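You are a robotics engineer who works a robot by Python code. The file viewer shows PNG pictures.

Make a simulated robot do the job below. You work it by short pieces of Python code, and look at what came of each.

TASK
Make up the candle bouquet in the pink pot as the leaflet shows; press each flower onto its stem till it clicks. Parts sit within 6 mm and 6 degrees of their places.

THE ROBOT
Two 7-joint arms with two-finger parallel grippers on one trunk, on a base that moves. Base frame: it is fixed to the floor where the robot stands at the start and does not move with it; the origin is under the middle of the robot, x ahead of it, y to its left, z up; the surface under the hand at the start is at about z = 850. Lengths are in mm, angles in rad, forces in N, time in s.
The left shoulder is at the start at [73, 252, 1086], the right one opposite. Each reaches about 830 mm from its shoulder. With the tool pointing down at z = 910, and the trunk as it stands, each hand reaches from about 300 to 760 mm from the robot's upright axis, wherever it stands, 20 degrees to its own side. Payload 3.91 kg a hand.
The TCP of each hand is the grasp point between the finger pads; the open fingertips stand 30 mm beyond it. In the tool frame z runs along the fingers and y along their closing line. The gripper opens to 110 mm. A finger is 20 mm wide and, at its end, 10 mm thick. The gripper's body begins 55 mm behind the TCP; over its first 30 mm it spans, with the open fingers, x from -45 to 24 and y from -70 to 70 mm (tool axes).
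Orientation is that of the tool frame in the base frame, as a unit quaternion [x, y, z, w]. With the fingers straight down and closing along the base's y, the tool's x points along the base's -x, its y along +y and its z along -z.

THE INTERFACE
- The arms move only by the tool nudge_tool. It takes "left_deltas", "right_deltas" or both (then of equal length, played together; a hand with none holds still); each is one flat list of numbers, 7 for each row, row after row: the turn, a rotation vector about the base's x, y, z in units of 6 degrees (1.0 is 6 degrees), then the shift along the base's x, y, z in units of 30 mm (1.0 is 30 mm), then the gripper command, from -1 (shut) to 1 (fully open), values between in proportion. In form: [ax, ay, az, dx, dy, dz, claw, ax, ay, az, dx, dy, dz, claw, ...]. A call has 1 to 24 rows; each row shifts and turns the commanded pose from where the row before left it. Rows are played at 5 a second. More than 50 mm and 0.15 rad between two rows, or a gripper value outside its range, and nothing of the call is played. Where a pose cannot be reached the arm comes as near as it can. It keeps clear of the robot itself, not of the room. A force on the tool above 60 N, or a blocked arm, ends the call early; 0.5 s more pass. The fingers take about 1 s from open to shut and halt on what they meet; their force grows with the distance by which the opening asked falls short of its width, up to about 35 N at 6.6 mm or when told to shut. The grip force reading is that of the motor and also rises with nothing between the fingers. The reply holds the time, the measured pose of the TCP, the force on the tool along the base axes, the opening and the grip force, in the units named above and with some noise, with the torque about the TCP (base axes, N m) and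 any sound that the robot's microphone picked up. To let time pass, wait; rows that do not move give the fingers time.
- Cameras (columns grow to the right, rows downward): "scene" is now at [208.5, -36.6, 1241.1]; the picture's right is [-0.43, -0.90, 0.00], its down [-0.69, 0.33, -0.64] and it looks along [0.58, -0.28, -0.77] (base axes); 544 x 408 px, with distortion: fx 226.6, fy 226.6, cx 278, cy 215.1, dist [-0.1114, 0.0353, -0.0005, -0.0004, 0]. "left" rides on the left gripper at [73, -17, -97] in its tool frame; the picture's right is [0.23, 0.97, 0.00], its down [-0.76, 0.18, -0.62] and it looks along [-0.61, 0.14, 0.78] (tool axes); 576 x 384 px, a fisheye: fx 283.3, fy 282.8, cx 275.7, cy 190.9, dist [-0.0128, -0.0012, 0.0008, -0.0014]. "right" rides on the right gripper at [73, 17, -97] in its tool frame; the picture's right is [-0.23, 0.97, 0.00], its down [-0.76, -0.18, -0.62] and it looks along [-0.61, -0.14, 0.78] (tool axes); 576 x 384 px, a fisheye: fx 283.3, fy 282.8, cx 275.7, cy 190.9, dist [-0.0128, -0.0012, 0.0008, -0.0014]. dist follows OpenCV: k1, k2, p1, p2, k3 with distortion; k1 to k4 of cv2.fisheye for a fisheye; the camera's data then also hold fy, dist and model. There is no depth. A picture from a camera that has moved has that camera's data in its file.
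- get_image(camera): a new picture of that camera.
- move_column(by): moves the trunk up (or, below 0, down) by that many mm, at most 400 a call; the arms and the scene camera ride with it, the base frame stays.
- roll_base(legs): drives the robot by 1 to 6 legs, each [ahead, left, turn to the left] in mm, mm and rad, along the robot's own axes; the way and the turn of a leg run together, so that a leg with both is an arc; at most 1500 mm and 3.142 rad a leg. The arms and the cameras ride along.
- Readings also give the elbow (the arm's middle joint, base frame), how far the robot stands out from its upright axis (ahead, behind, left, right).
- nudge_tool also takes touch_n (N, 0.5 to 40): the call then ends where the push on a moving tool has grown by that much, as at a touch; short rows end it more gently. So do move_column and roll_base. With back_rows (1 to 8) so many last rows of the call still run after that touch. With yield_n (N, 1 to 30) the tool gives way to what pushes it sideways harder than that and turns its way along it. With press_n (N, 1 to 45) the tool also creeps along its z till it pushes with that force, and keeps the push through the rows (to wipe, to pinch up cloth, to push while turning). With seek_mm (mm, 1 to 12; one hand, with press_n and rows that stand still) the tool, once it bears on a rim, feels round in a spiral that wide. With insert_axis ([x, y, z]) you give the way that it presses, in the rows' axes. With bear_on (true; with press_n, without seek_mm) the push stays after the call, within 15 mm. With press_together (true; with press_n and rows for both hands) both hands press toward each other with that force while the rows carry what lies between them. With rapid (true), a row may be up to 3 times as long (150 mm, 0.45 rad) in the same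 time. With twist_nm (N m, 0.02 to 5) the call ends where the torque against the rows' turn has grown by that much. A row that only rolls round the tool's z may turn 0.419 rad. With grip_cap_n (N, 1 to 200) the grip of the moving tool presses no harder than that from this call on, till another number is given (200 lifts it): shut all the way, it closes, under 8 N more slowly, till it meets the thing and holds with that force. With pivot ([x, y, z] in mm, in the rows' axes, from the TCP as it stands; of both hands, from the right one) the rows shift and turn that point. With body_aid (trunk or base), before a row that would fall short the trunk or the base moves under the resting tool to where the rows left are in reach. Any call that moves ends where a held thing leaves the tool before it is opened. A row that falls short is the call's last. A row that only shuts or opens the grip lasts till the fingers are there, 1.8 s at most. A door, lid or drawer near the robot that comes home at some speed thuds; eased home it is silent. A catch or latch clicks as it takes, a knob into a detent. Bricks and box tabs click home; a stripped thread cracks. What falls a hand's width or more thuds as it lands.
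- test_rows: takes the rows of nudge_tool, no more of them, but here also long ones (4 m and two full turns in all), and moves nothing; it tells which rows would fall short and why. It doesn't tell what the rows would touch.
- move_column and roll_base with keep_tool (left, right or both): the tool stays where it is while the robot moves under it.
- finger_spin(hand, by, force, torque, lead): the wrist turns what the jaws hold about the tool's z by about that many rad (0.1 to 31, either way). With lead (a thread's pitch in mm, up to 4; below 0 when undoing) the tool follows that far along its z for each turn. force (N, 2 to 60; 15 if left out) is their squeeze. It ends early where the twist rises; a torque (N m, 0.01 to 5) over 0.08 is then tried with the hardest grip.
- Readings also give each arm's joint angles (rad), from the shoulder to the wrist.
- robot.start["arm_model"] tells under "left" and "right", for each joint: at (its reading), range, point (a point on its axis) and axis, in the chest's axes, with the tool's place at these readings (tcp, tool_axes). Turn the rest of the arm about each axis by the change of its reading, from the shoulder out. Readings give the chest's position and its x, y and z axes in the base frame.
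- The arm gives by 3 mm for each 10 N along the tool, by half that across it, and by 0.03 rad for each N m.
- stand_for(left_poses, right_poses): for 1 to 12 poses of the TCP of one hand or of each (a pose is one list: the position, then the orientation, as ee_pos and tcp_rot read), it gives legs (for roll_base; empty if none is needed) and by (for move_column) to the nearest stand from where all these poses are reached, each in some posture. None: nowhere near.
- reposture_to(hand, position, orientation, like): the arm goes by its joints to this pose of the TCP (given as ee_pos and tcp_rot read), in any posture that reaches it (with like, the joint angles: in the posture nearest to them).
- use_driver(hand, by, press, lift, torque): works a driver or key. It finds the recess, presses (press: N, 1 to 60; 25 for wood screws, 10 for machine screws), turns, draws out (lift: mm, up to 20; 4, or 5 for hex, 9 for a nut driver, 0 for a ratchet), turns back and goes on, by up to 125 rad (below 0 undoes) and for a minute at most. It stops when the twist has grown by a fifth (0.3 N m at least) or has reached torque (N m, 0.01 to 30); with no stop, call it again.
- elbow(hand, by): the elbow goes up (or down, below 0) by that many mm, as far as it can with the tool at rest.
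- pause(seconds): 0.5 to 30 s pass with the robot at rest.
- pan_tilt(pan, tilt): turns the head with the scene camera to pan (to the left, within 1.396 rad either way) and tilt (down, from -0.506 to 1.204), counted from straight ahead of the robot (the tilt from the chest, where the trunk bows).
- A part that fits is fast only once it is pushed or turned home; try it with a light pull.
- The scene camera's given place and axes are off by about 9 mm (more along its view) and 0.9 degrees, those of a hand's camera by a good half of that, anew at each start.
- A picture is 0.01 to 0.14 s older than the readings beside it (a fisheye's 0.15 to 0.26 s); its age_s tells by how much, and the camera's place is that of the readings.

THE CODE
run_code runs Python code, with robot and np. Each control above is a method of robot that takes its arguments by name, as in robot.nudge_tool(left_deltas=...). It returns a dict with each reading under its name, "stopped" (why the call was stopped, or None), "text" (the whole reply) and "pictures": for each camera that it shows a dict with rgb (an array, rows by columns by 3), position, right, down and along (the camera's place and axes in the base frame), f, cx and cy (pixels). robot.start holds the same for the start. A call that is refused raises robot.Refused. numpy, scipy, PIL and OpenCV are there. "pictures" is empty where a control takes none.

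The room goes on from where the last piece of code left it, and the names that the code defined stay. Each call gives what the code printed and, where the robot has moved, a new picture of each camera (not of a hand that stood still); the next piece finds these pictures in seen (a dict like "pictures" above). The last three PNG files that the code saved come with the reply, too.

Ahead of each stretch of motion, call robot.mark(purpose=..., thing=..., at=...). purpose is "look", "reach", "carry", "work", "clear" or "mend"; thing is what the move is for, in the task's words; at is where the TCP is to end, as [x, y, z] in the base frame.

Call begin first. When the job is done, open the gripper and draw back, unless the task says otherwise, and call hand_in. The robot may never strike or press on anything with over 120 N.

Request:
begin()

```text
The code runs in /workdir/runs/start0.
time: 0.0
left_ee_pos: [432.0, -22.2, 1146.3]
left_tcp_rot: [-0.001, 1.0, 0.0, 0.0]
left_wrist_force: [-0.2, -0.4, 0.2]
left_moment: [0.01, -0.01, 0.01]
left_grip_width: 109.9
left_finger_force: 0.0
left_joint angles: [2.412, 0.079, -1.166, 1.468, 1.857, -2.011, 1.518]
left_elbow: [387.7, 249.6, 1198.2]
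right_ee_pos: [326.4, -283.6, 1200.4]
right_tcp_rot: [0.0, 1.0, 0.0, 0.0]
right_wrist_force: [0.4, -1.3, -0.2]
right_moment: [0.01, -0.04, 0.02]
right_grip_width: 110.1
right_finger_force: 0.1
right_joint angles: [0.538, 2.332, 0.665, 2.0, 2.531, -1.691, 0.766]
right_elbow: [99.0, -478.0, 1327.8]
trunk travel left (down, up): [-350.0, 164.0]
robot x, y, heading: [0.1, -0.2, -0.004]
stands out: [483.0, 306.0, 321.0, 561.0]
chest position: [55.8, -0.1, 1095.6]
chest axes: [[0.8595, 0.0, -0.5112], [0.0, 1.0, 0.0], [0.5112, 0.0, 0.8595]]
head pan, tilt: [-0.445, 0.878]
at 0 s; pictures: scene, right, left
```

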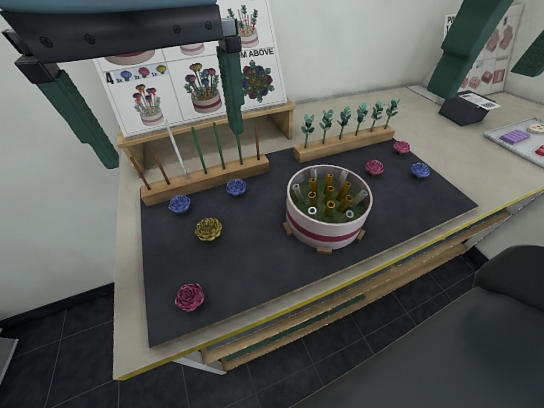

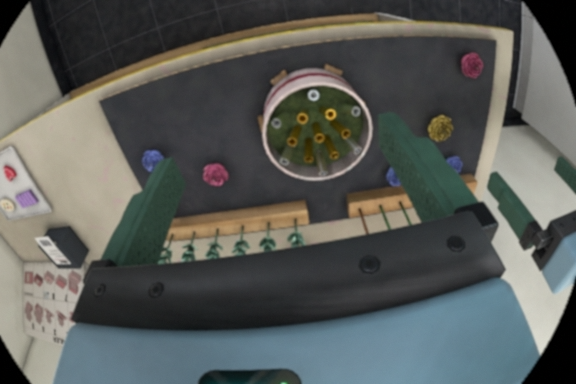

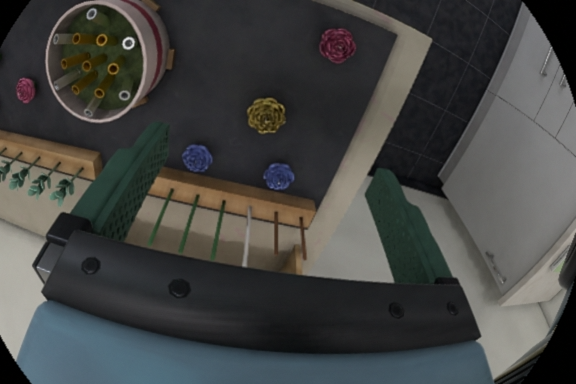

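```python
import cv2, os, json
from PIL import Image
print(os.getcwd())
print(robot.start.keys())
for k,v in robot.start['pictures'].items():
    print(k,{a:(b if a!='rgb' else b.shape) for a,b in v.items()})
print(robot.start['arm_model'])
def up(rgb,box=None,s=3,name='a.png'):
    im=Image.fromarray(np.asarray(rgb).astype(np.uint8))
    if box: im=im.crop(box)
    im=im.resize((int(im.width*s),int(im.height*s)),Image.LANCZOS)
    im.save(name)
P0=robot.start['pictures']
up(P0['scene']['rgb'],None,3,'s.png')
up(P0['scene']['rgb'],(80,0,300,150),6,'l.png')
```

```text
/workdir/runs/start0
dict_keys(['stopped', 'text', 'time', 'left_ee_pos', 'left_tcp_rot', 'left_wrist_force', 'left_moment', 'left_grip_width', 'left_finger_force', 'left_joint angles', 'left_elbow', 'right_ee_pos', 'right_tcp_rot', 'right_wrist_force', 'right_moment', 'right_grip_width', 'right_finger_force', 'right_joint angles', 'right_elbow', 'trunk travel left (down, up)', 'robot x, y, heading', 'stands out', 'chest position', 'chest axes', 'head pan, tilt', 'pictures', 'arm_model'])
scene {'position': array([ 208.5,  -36.6, 1241.1]), 'right': array([-0.4304, -0.9026,  0.    ]), 'down': array([-0.6942,  0.3311, -0.6391]), 'along': array([ 0.5769, -0.2751, -0.7691]), 'f': 226.6, 'cx': 278.0, 'cy': 215.1, 'fy': 226.6, 'dist': array([-0.1114,  0.0353, -0.0005, -0.0004,  0.    ]), 'model': 'radial', 'age_s': 0.05, 'rgb': (408, 544, 3)}
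right {'position': array([ 253.7, -266.1, 1298.2]), 'right': array([ 0.2266,  0.974 , -0.0027]), 'down': array([ 0.762 , -0.1755,  0.6234]), 'along': array([ 0.6067, -0.1433, -0.782 ]), 'f': 283.3, 'cx': 275.7, 'cy': 190.9, 'fy': 282.8, 'dist': array([-0.0128, -0.0012,  0.0008, -0.0014]), 'model': 'fisheye', 'age_s': 0.221, 'rgb': (384, 576, 3)}
left {'position': array([ 359.8,  -39.5, 1243.7]), 'right': array([-2.280e-01,  9.736e-01, -5.000e-04]), 'down': array([0.762 , 0.1787, 0.6224]), 'along': array([ 0.6061,  0.1415, -0.7827]), 'f': 283.3, 'cx': 275.7, 'cy': 190.9, 'fy': 282.8, 'dist': array([-0.0128, -0.0012,  0.0008, -0.0014]), 'model': 'fisheye', 'age_s': 0.247, 'rgb': (384, 576, 3)}
{'left': {'at': [2.41152, 0.07767, -1.1664, 1.46747, 1.8579, -2.0101, 1.51844], 'range': [[-1.15192, 2.96706], [-0.40143, 2.56563], [-2.56563, 2.56563], [0.03491, 2.51327], [-2.86234, 2.86234], [-2.00713, 2.00713], [-3.00197, 3.00197]], 'point': [[20.0, 182.0, 0.0], [20.0, 252.0, 0.0], [86.4, 259.8, 74.2], [233.9, 250.3, 256.7], [237.2, 166.7, 316.3], [200.5, -22.1, 397.9], [228.6, -22.1, 350.6]], 'axis': [[0.0, -1.0, 0.0], [-0.7451, 0.0, 0.6669], [-0.6649, -0.0777, -0.7429], [0.7054, -0.3923, -0.5904], [0.1758, 0.9037, -0.3905], [-0.8583, -0.0536, -0.5103], [-0.5111, 0.0002, 0.8595]], 'slides': [False, False, False, False, False, False, False], 'tcp': [297.6, -22.2, 234.5], 'tool_axes': [[-0.8595, -0.0013, -0.5111], [-0.001, 1.0, -0.0009], [0.5111, -0.0002, -0.8595]]}, 'right': {'at': [0.53739, 2.33228, 0.66497, 1.9998, 2.5309, -1.69053, 0.76585], 'range': [[-1.15192, 2.96706], [-0.40143, 2.56563], [-2.56563, 2.56563], [0.03491, 2.51327], [-2.86234, 2.86234], [-2.00713, 2.00713], [-3.00197, 3.00197]], 'point': [[20.0, -182.0, 0.0], [20.0, -252.0, 0.0], [-15.3, -324.3, 59.2], [-84.1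, -480.1, 220.9], [-33.7, -426.9, 292.9], [81.9, -283.1, 390.8], [110.1, -283.1, 343.6]], 'axis': [[0.0, -1.0, 0.0], [-0.8591, 0.0, -0.5119], [-0.3532, -0.7238, 0.5927], [-0.8216, 0.543, 0.1735], [0.5538, 0.6883, 0.4687], [0.5956, -0.7207, 0.3546], [0.5116, 0.0, -0.8593]], 'slides': [False, False, False, False, False, False, False], 'tcp': [179.1, -283.1, 227.6], 'tool_axes': [[-0.8593, -0.0001, -0.5116], [-0.0001, 1.0, -0.0001], [0.5116, 0.0, -0.8593]]}}
at 0 s; pictures: s.png, l.png
```

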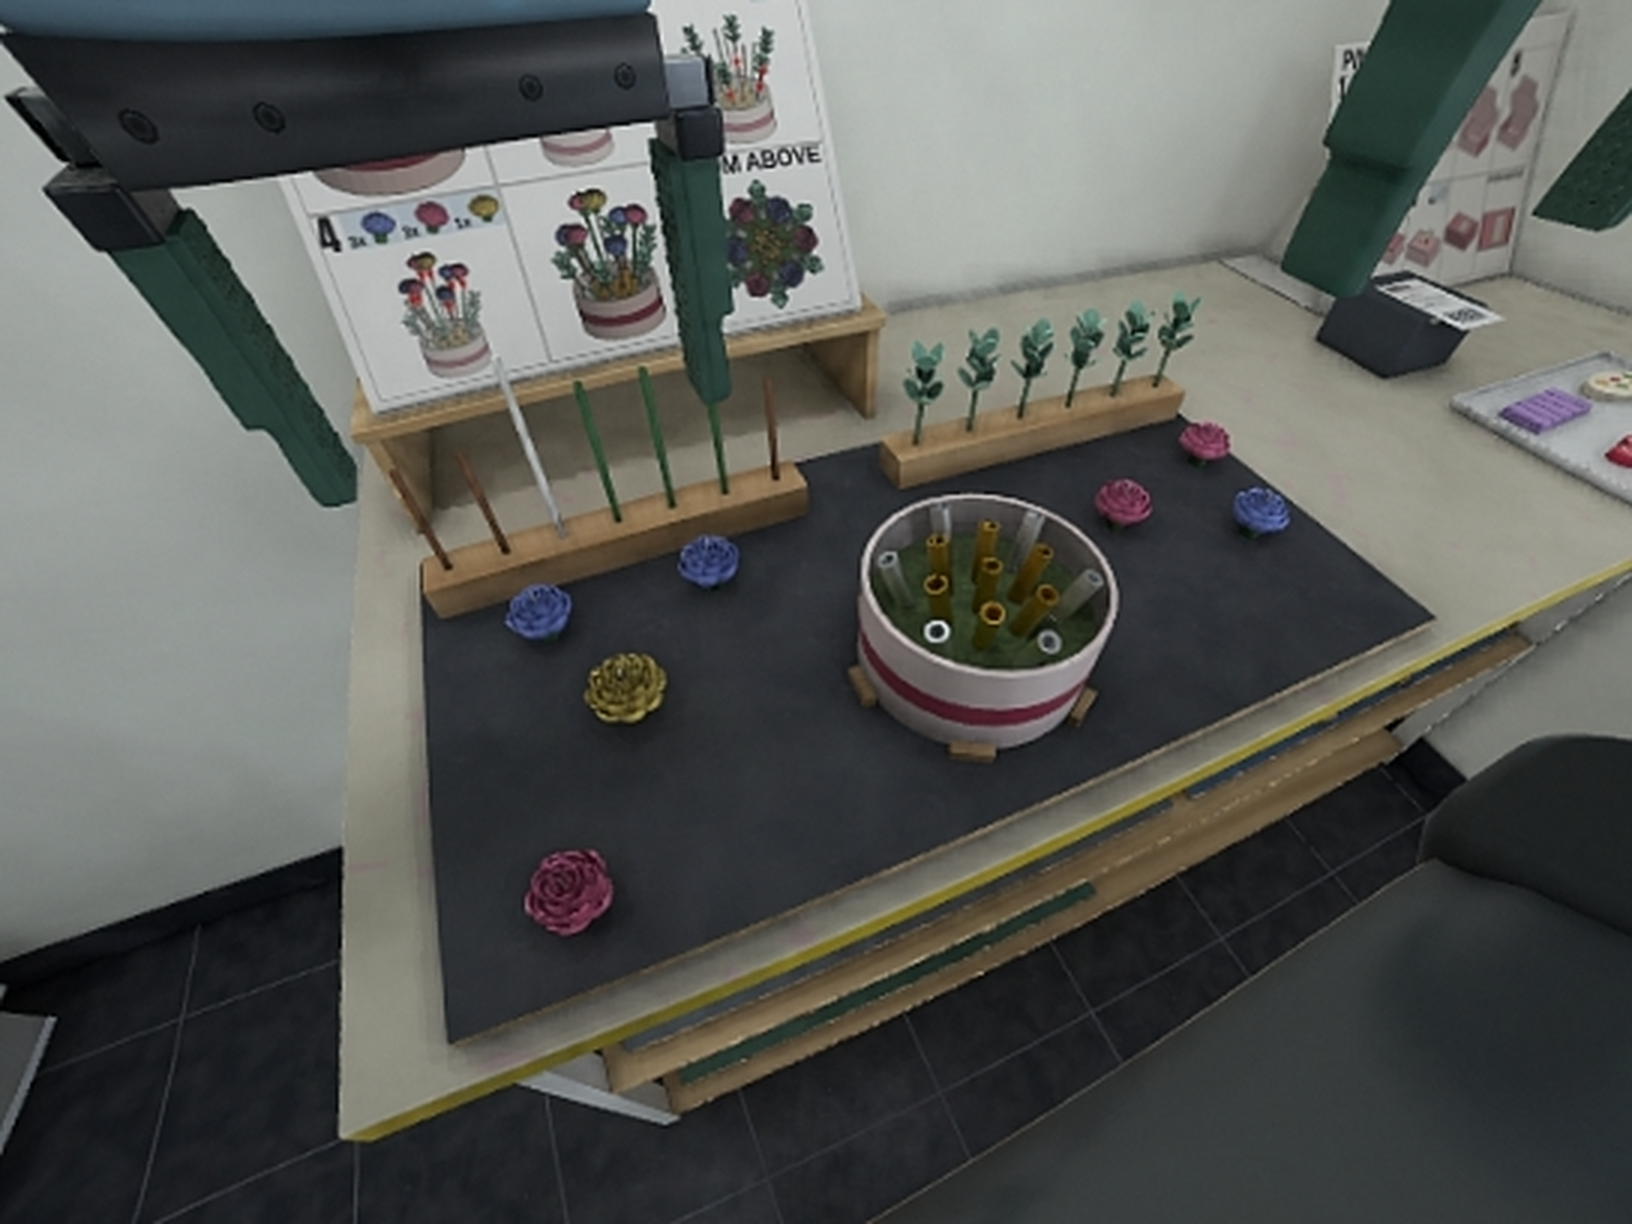

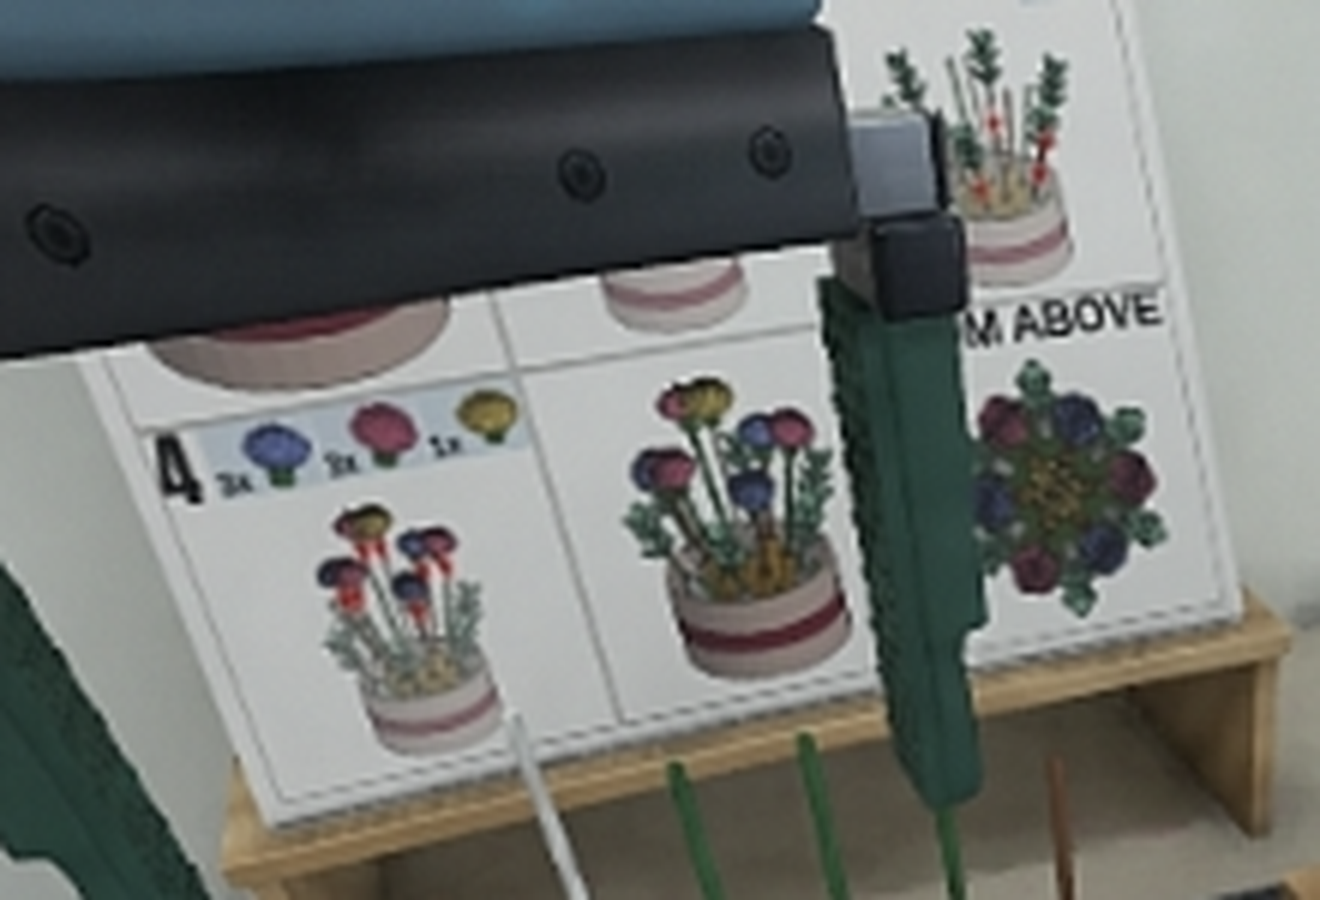

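```python
from scipy.spatial.transform import Rotation as Rot
np.set_printoptions(precision=2,suppress=True,linewidth=160)
def Kof(c): return np.array([[c['f'],0,c['cx']],[0,c.get('fy',c['f']),c['cy']],[0,0,1.]])
def Rof(c):
    R=np.array([c['right'],c['down'],c['along']]).T
    u,s,vt=np.linalg.svd(R); return u@vt
def raycam(c,uv):
    uv=np.array(uv,float).reshape(-1,1,2)
    if c['model']=='fisheye':
        x=(uv[:,0,0]-c['cx'])/c['f']; y=(uv[:,0,1]-c['cy'])/c['fy']
        td=np.hypot(x,y); t=td.copy(); k=c['dist']
        for i in range(20):
            t=td/(1+k[0]*t**2+k[1]*t**4+k[2]*t**6+k[3]*t**8)
        s=np.sin(t)/np.maximum(td,1e-9)
        return np.stack([x*s,y*s,np.cos(t)],1)
    p=cv2.undistortPointsIter(uv,Kof(c),np.array(c['dist']),None,None,(cv2.TERM_CRITERIA_COUNT,100,1e-9))[:,0]
    d=np.c_[p,np.ones(len(p))]; return d/np.linalg.norm(d,axis=1)[:,None]
def ray(c,uv): return raycam(c,uv)@Rof(c).T
def projcam(c,X):
    if c['model']=='fisheye':
        r=np.hypot(X[:,0],X[:,1]); t=np.arctan2(r,X[:,2]); k=c['dist']
        td=t*(1+k[0]*t**2+k[1]*t**4+k[2]*t**6+k[3]*t**8)
        s=td/np.maximum(r,1e-9)
        return np.stack([c['cx']+c['f']*X[:,0]*s,c['cy']+c['fy']*X[:,1]*s],1)
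    x=X[:,0]/X[:,2]; y=X[:,1]/X[:,2]; k1,k2,p1,p2,k3=c['dist']; r2=x*x+y*y
    f=1+k1*r2+k2*r2**2+k3*r2**3
    return np.stack([c['cx']+c['f']*(x*f+2*p1*x*y+p2*(r2+2*x*x)),c['cy']+c['fy']*(y*f+p1*(r2+2*y*y)+2*p2*x*y)],1)
def proj(c,P):
    P=np.array(P,float).reshape(-1,3)
    return projcam(c,(P-c['position'])@Rof(c))
def onz(c,uv,z):
    d=ray(c,uv); t=(z-c['position'][2])/d[:,2]; return c['position']+d*t[:,None]
def tri(obs):
    A=np.zeros((3,3)); b=np.zeros(3)
    for c,uv in obs:
        d=ray(c,uv)[0]; M=np.eye(3)-np.outer(d,d); A+=M; b+=M@c['position']
    X=np.linalg.solve(A,b)
    return X,np.array([np.linalg.norm(proj(c,X)[0]-uv) for c,uv in obs])
from PIL import ImageDraw
def crop(c,box,s=6,name='a.png',pts=None,grid=10,gamma=1.0,lines=None):
    rgb=c['rgb'] if isinstance(c,dict) else c
    a=np.asarray(rgb).astype(np.float32)
    if gamma!=1: a=255*(a/255)**gamma
    im=Image.fromarray(a.clip(0,255).astype(np.uint8)).crop(box)
    im=im.resize((int(im.width*s),int(im.height*s)),Image.BICUBIC)
    d=ImageDraw.Draw(im)
    if grid:
        for x in range((box[0]//grid+1)*grid,box[2],grid):
            X=(x-box[0]+.5)*s; d.line([X,0,X,6],fill=(255,255,0)); d.text((X-8,7),str(x),fill=(255,255,0))
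        for y in range((box[1]//grid+1)*grid,box[3],grid):
            Y=(y-box[1]+.5)*s; d.line([0,Y,6,Y],fill=(255,255,0)); d.text((8,Y-5),str(y),fill=(255,255,0))
    if pts is not None:
        for p in pts:
            X=(p[0]-box[0]+.5)*s; Y=(p[1]-box[1]+.5)*s
            d.line([X-4,Y,X+4,Y],fill=(255,0,0)); d.line([X,Y-4,X,Y+4],fill=(255,0,0))
    if lines is not None:
        for L in lines:
            d.line([((p[0]-box[0]+.5)*s,(p[1]-box[1]+.5)*s) for p in L],fill=(0,255,255))
    if name: im.save(name)
    return im
crop(P0['scene'],(275,155,385,260),10,'a.png',gamma=.8)
crop(P0['right'],(255,60,380,190),9,'b.png',gamma=.8)
crop(P0['left'],(40,0,180,130),9,'c.png',gamma=.8)
```

```text
at 0 s; pictures: a.png, b.png, c.png
```

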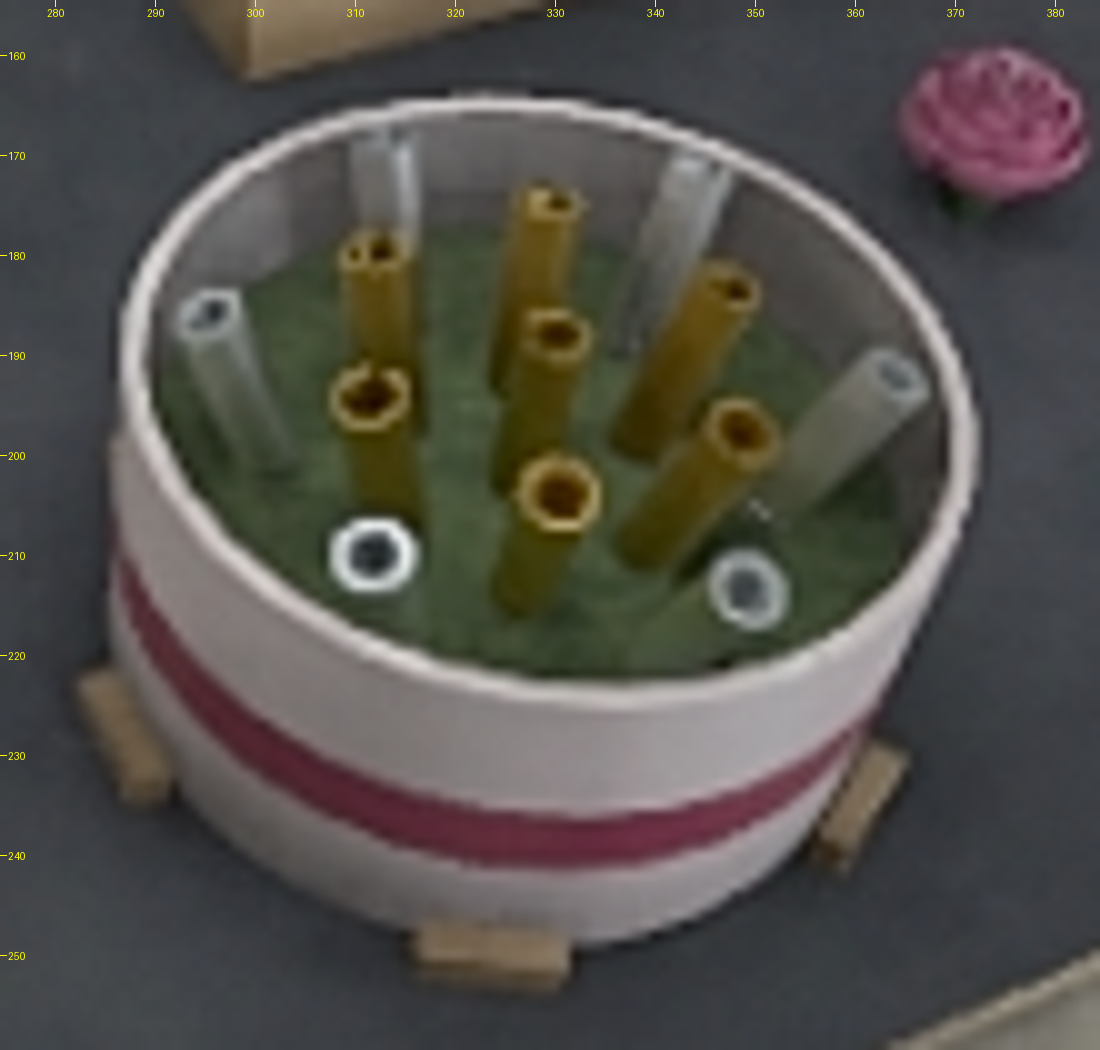

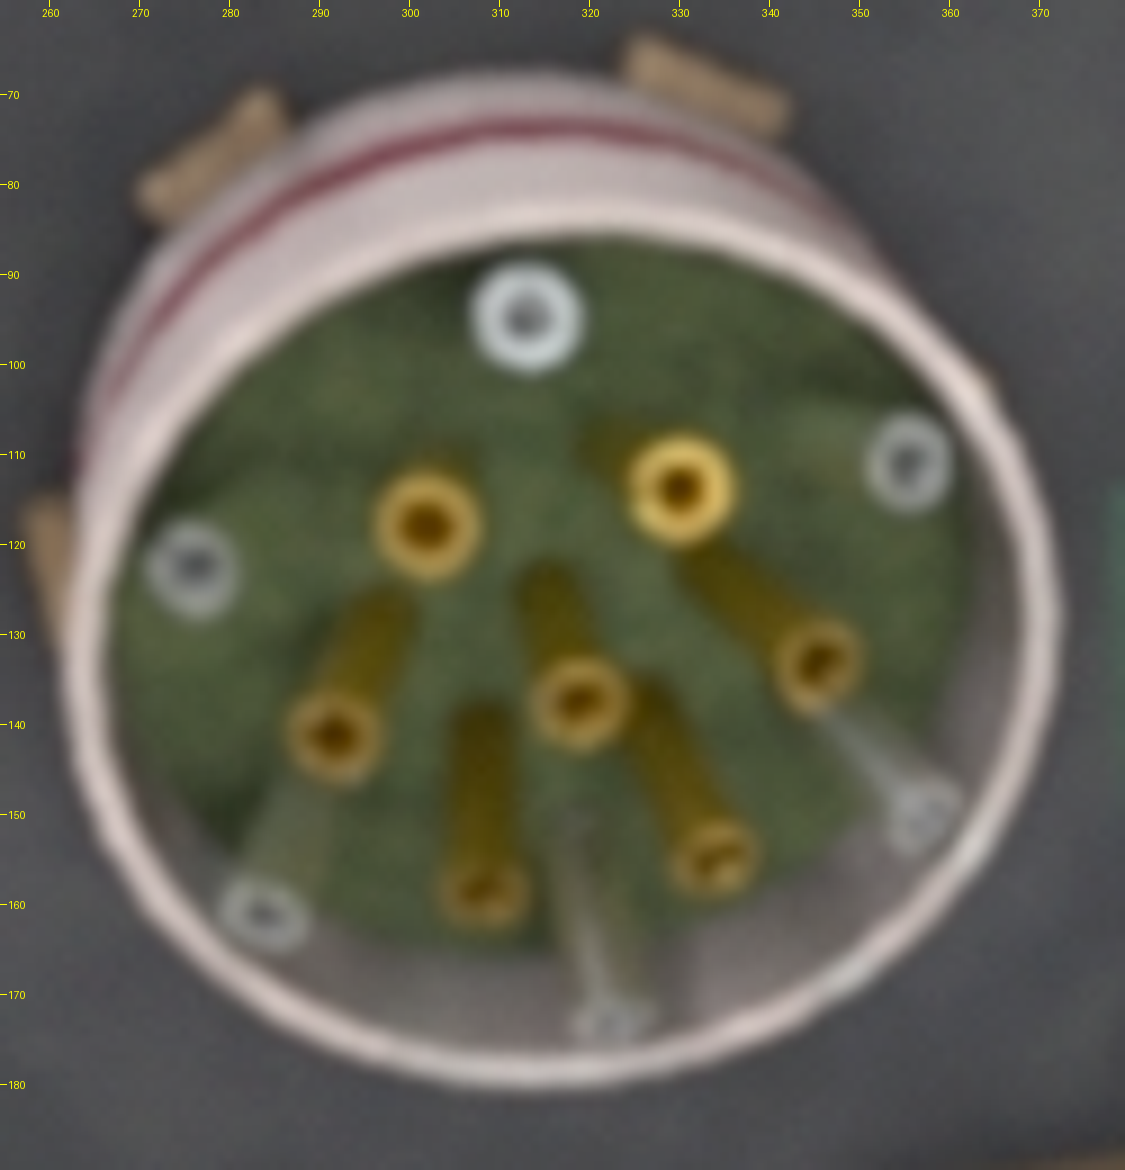

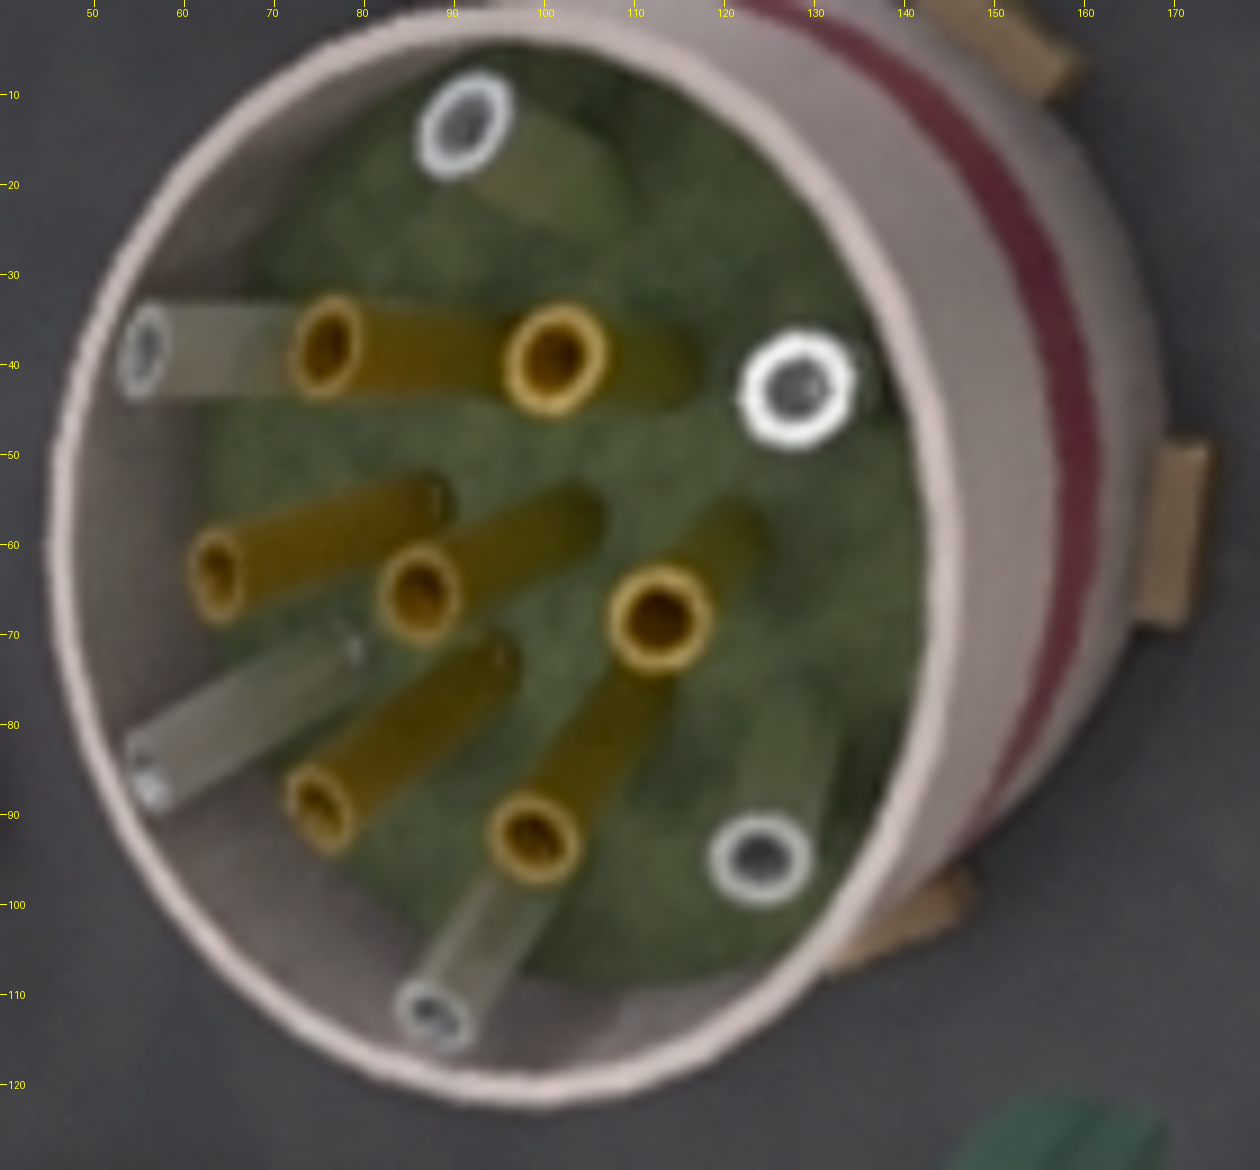

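```python
S0,R0,L0=P0['scene'],P0['right'],P0['left']
ob0={'o':[(330,188),(319,137.5),(86.2,65.5)],
'a':[(330.5,203.7),(330.2,113.7),(101.2,39.5)],
'b':[(311.5,194),(345.3,133.3),(112.7,68.2)],
'c':[(312,179.7),(333.8,154.8),(98.8,92.7)],
'd':[(329.3,174.7),(308.2,158.5),(75.2,89.5)],
'e':[(347.3,183.3),(291.5,141.3),(63.7,63.3)],
'f':[(348.7,198),(302,118),(75.8,38)],
'A':[(311.8,209.8),(355.4,111),(127.8,42.7)],
'B':[(295.5,185.7),(357,150),(123.8,95)],
'C':[(313,168.5),(322,173.5),(87.8,112.2)],
'D':[(344.5,171),(283.7,161.2),(55.5,85)],
'E':[(364,192.5),(276,122.5),(55.7,38.7)],
'F':[(349.3,213.2),(313,94.7),(91.2,13.5)]}
M={}
for k,v in ob0.items():
    X,e=tri(list(zip([S0,R0,L0],np.array(v)))); M[k]=X
    X2,e2=tri(list(zip([R0,L0],np.array(v)[1:])))
    d=X-M['o']
    print(k,X,e,X2,e2,'r',np.hypot(*d[:2]).round(1),np.degrees(np.arctan2(d[1],d[0])).round(1))
crop(S0,(120,105,280,225),8,'a.png',gamma=.8)
crop(L0,(130,130,330,280),7,'b.png',gamma=.8)
crop(S0,(285,85,440,190),9,'c.png',gamma=.8)
```

```text
o [ 448.14 -252.13  948.6 ] [3.32 2.43 4.6 ] [ 451.35 -250.28  944.9 ] [2.43 2.88] r 0.0 0.0
a [ 415.66 -231.46  946.6 ] [3.61 2.46 4.76] [ 418.63 -229.34  942.66] [2.42 2.91] r 38.5 147.5
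b [ 450.53 -213.71  946.49] [3.19 2.53 4.76] [ 453.62 -211.61  942.39] [2.5  3.08] r 38.5 86.4
c [ 483.03 -234.33  947.32] [3.01 2.72 4.81] [ 486.54 -232.51  943.  ] [2.69 3.26] r 39.2 27.0
d [ 480.91 -272.77  947.88] [3.17 2.74 4.76] [ 484.63 -271.28  943.42] [2.71 3.17] r 38.7 -32.2
e [ 446.43 -291.33  947.06] [3.42 2.35 4.38] [ 449.8  -289.76  943.42] [2.31 2.64] r 39.2 -92.5
f [ 413.74 -270.31  946.53] [3.54 2.29 4.32] [ 416.69 -268.48  943.47] [2.23 2.57] r 38.9 -152.1
A [ 419.17 -195.65  944.19] [3.42 2.41 4.78] [ 421.92 -193.28  940.45] [2.39 2.99] r 63.5 117.2
B [ 483.43 -198.33  945.34] [3.   2.84 5.07] [ 486.92 -196.14  940.8 ] [2.81 3.51] r 64.3 56.7
C [ 513.68 -255.84  945.38] [2.73 2.29 4.18] [ 517.38 -254.36  941.21] [2.25 2.68] r 65.6 -3.2
D [ 477.3  -308.64  947.56] [2.79 2.37 3.9 ] [ 480.59 -307.74  943.41] [2.28 2.59] r 63.6 -62.7
E [ 413.51 -306.28  945.5 ] [3.58 2.44 4.31] [ 416.63 -304.82  941.98] [2.4  2.68] r 64.3 -122.6
F [ 384.17 -249.76  944.82] [3.76 2.3  4.4 ] [ 386.91 -247.85  940.81] [2.18 2.55] r 64.0 177.9
at 0 s; pictures: a.png, b.png, c.png
```

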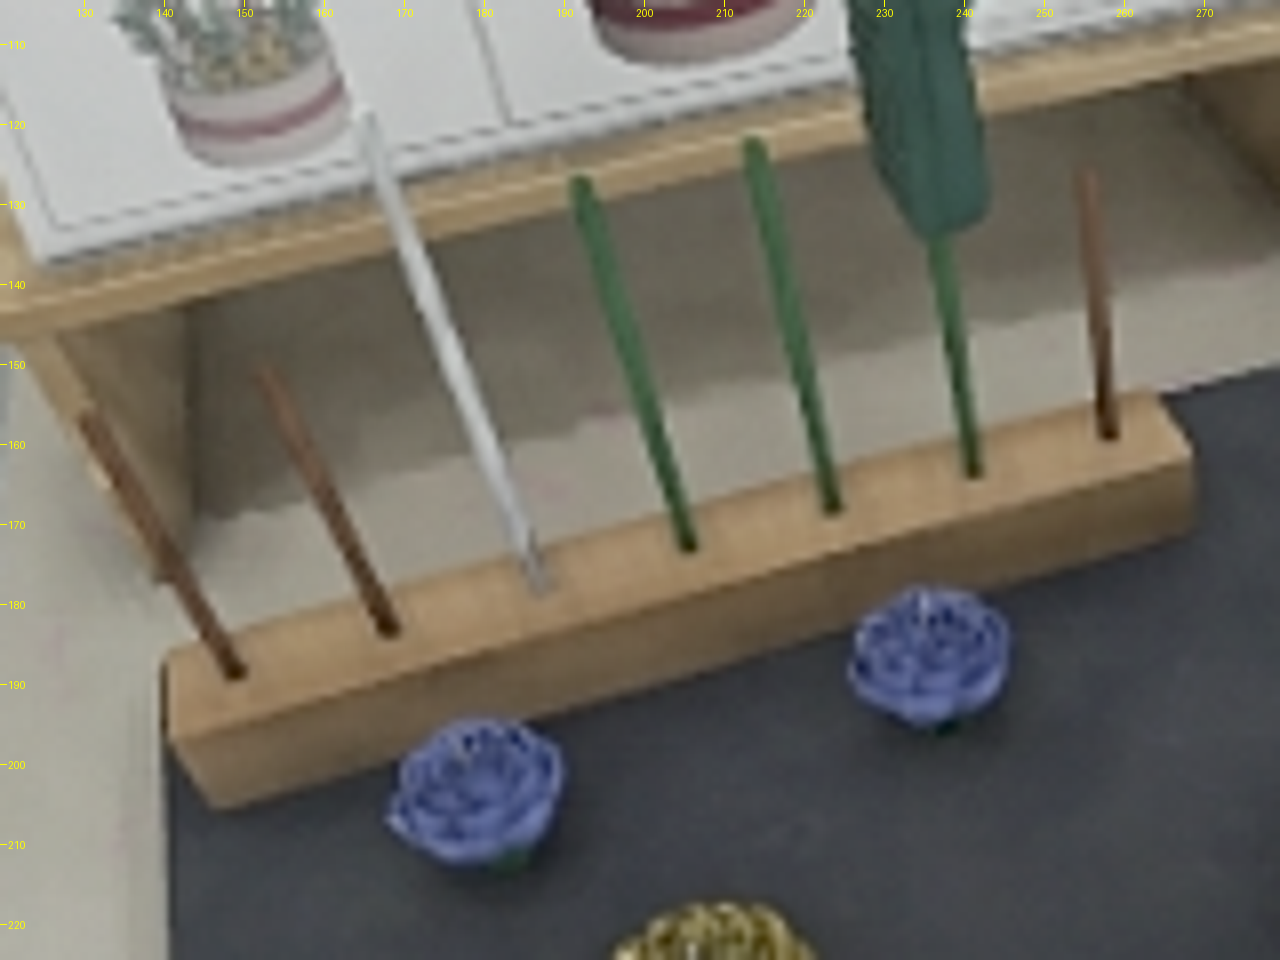

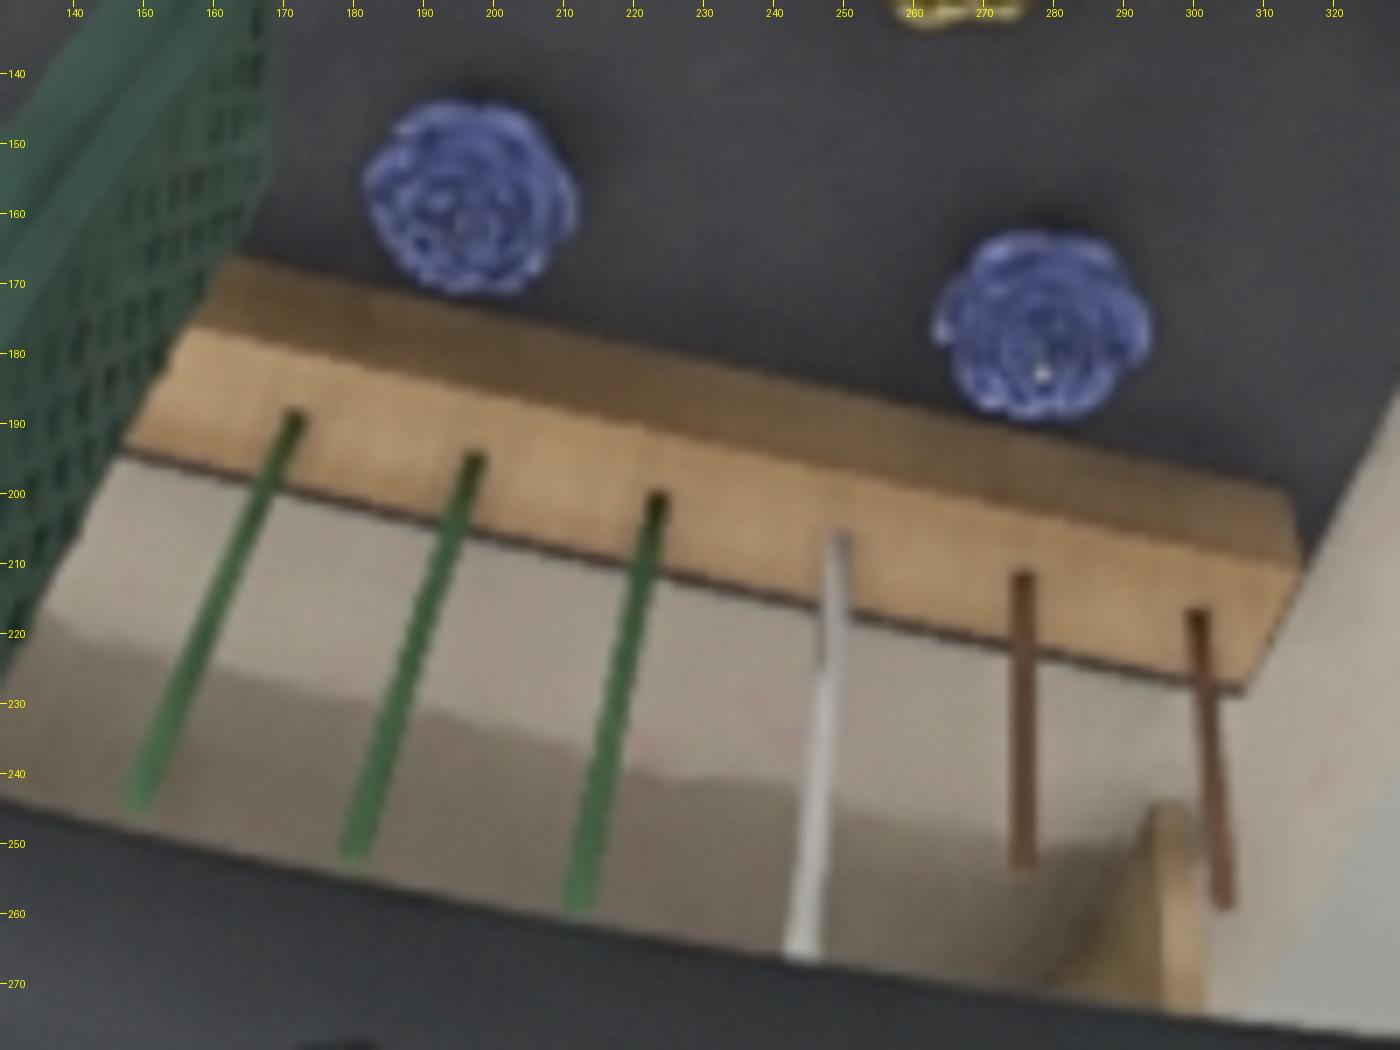

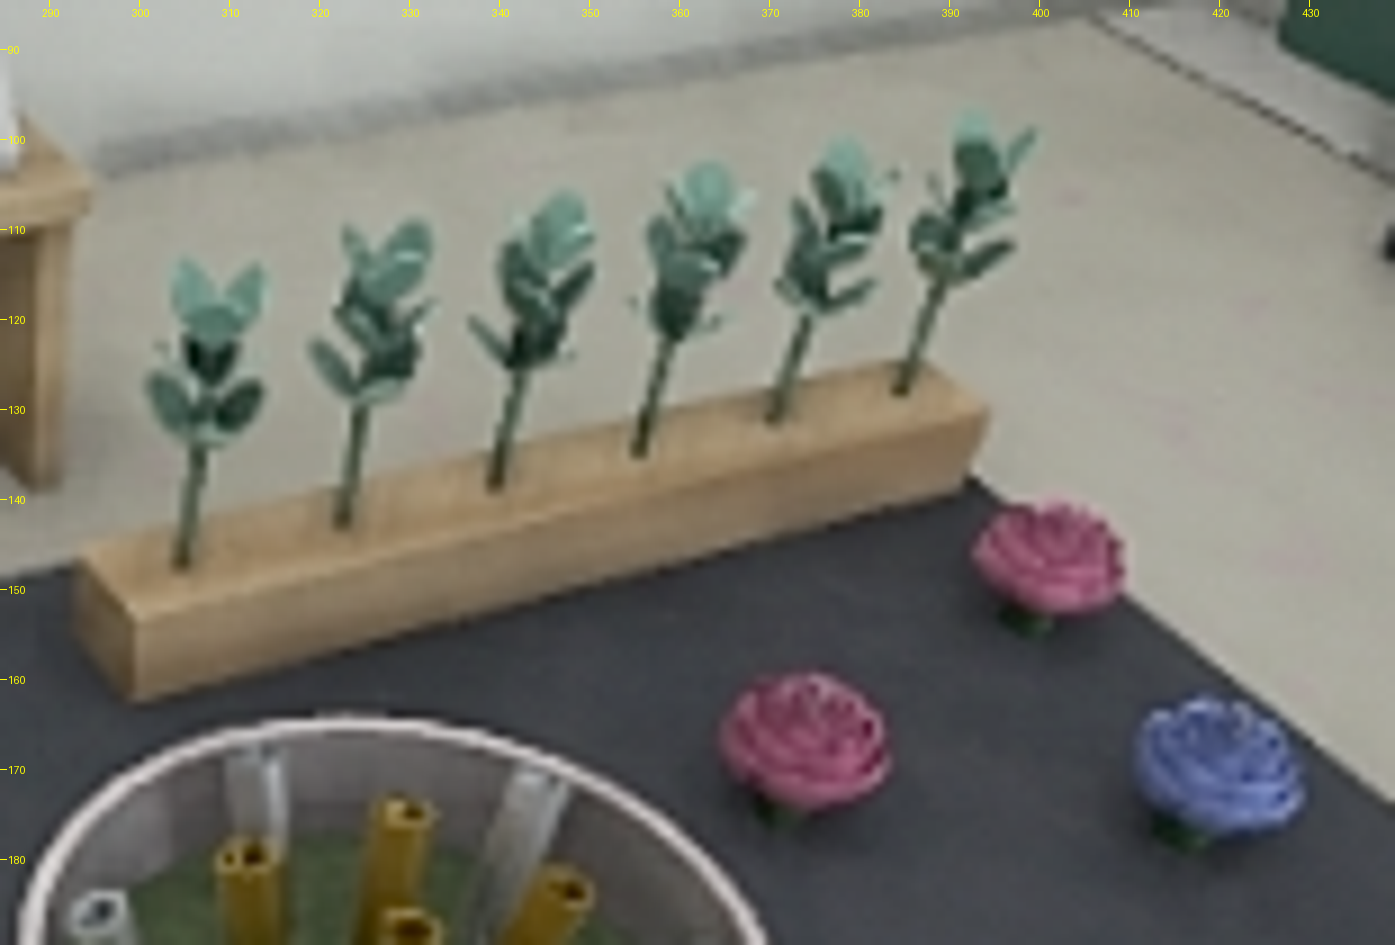

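```python
def T(*o):
    X,e=tri([(c,np.array(u,float)) for c,u in o]); return X,e
for n,s,l in [('s1b',(149,188.7),(300.5,217.3)),('s2b',(168,183.3),(275.5,211.8)),('s3b',(187.2,178),(249.7,206)),('s4b',(205.5,172.8),(223.3,200.3)),('s5b',(223.7,168.3),(197.3,194.6)),('s6b',(241.2,163.6),(171.6,188.8)),
 ('s1t',(130.5,156.5),(304.2,258.5)),('s2t',(152,150.8),(275.6,253.5)),('s4t',(191.8,127.2),(212,258.5)),('s5t',(213.5,122.3),(180,252)),
 ('blue1',(179,203),(278,176)),('blue2',(235.7,186),(196.5,157.7)),('yel',(208.3,229),(266,115)),('pink1',(189.5,297),(337,45)),
 ('matc1',(149.5,347),(397,33))]:
    print(n,*T((S0,s),(L0,l)))
print('pink2',*T((S0,(374,166.5)),(R0,(215.5,174.5)),(L0,(25,90))))
print('blue3',*T((S0,(420,169.5)),(R0,(153,160))))
print('pink3',onz(S0,(401,146.5),880))
print('sprigs',onz(S0,[(304.7,147.3),(322.5,142.7),(339.5,138.5),(355.5,135),(370.5,131),(384.5,128)],885))
print('leaflet stand', onz(S0,[(123,148),(295,107),(290,138)],850), onz(S0,[(125,137),(286,103)],950))
crop(R0,(140,190,330,275),7,'a.png',gamma=.8)
crop(R0,(330,40,510,245),6,'b.png',gamma=.8)
crop(L0,(0,60,130,220),7,'c.png',gamma=.8)
```

```text
s1b [692.42  81.2  876.09] [1.35 1.66]
s2b [689.06  34.56 876.93] [1.13 1.48]
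s3b [685.14 -12.51 878.18] [1.24 1.71]
s4b [682.73 -58.9  878.83] [1.11 1.59]
s5b [ 685.22 -106.05  873.99] [1.19 1.73]
s6b [ 683.6  -153.29  873.69] [1.16 1.7 ]
s1t [688.99  80.34 972.54] [1.47 1.75]
s2t [687.51  34.96 972.24] [1.07 1.39]
s4t [ 687.84  -58.59 1000.78] [1.45 2.11]
s5t [ 692.54 -106.75  997.09] [1.43 2.14]
blue1 [618.9   21.97 868.25] [1.35 1.82]
blue2 [ 612.61 -113.39  869.53] [1.46 2.14]
yel [520.09 -20.44 864.35] [2.  2.8]
pink1 [395.8   48.35 858.81] [2.74 3.36]
matc1 [349.21 132.78 838.87] [3.08 3.06]
pink2 [ 511.38 -439.85  891.96] [2.76 2.   3.19]
blue3 [ 441.26 -530.1   907.15] [0.37 0.49]
pink3 [[ 559.81 -603.08  880.  ]]
sprigs [[ 663.46 -335.23  885.  ]
 [ 662.48 -393.17  885.  ]
 [ 660.94 -451.62  885.  ]
 [ 657.6  -508.7   885.  ]
 [ 657.91 -568.61  885.  ]
 [ 654.82 -625.12  885.  ]]
leaflet stand [[ 968.2   151.84  850.  ]
 [ 965.09 -470.5   850.  ]
 [ 773.52 -348.42  850.  ]] [[ 826.63   98.99  950.  ]
 [ 806.81 -348.29  950.  ]]
at 0 s; pictures: a.png, b.png, c.png
```

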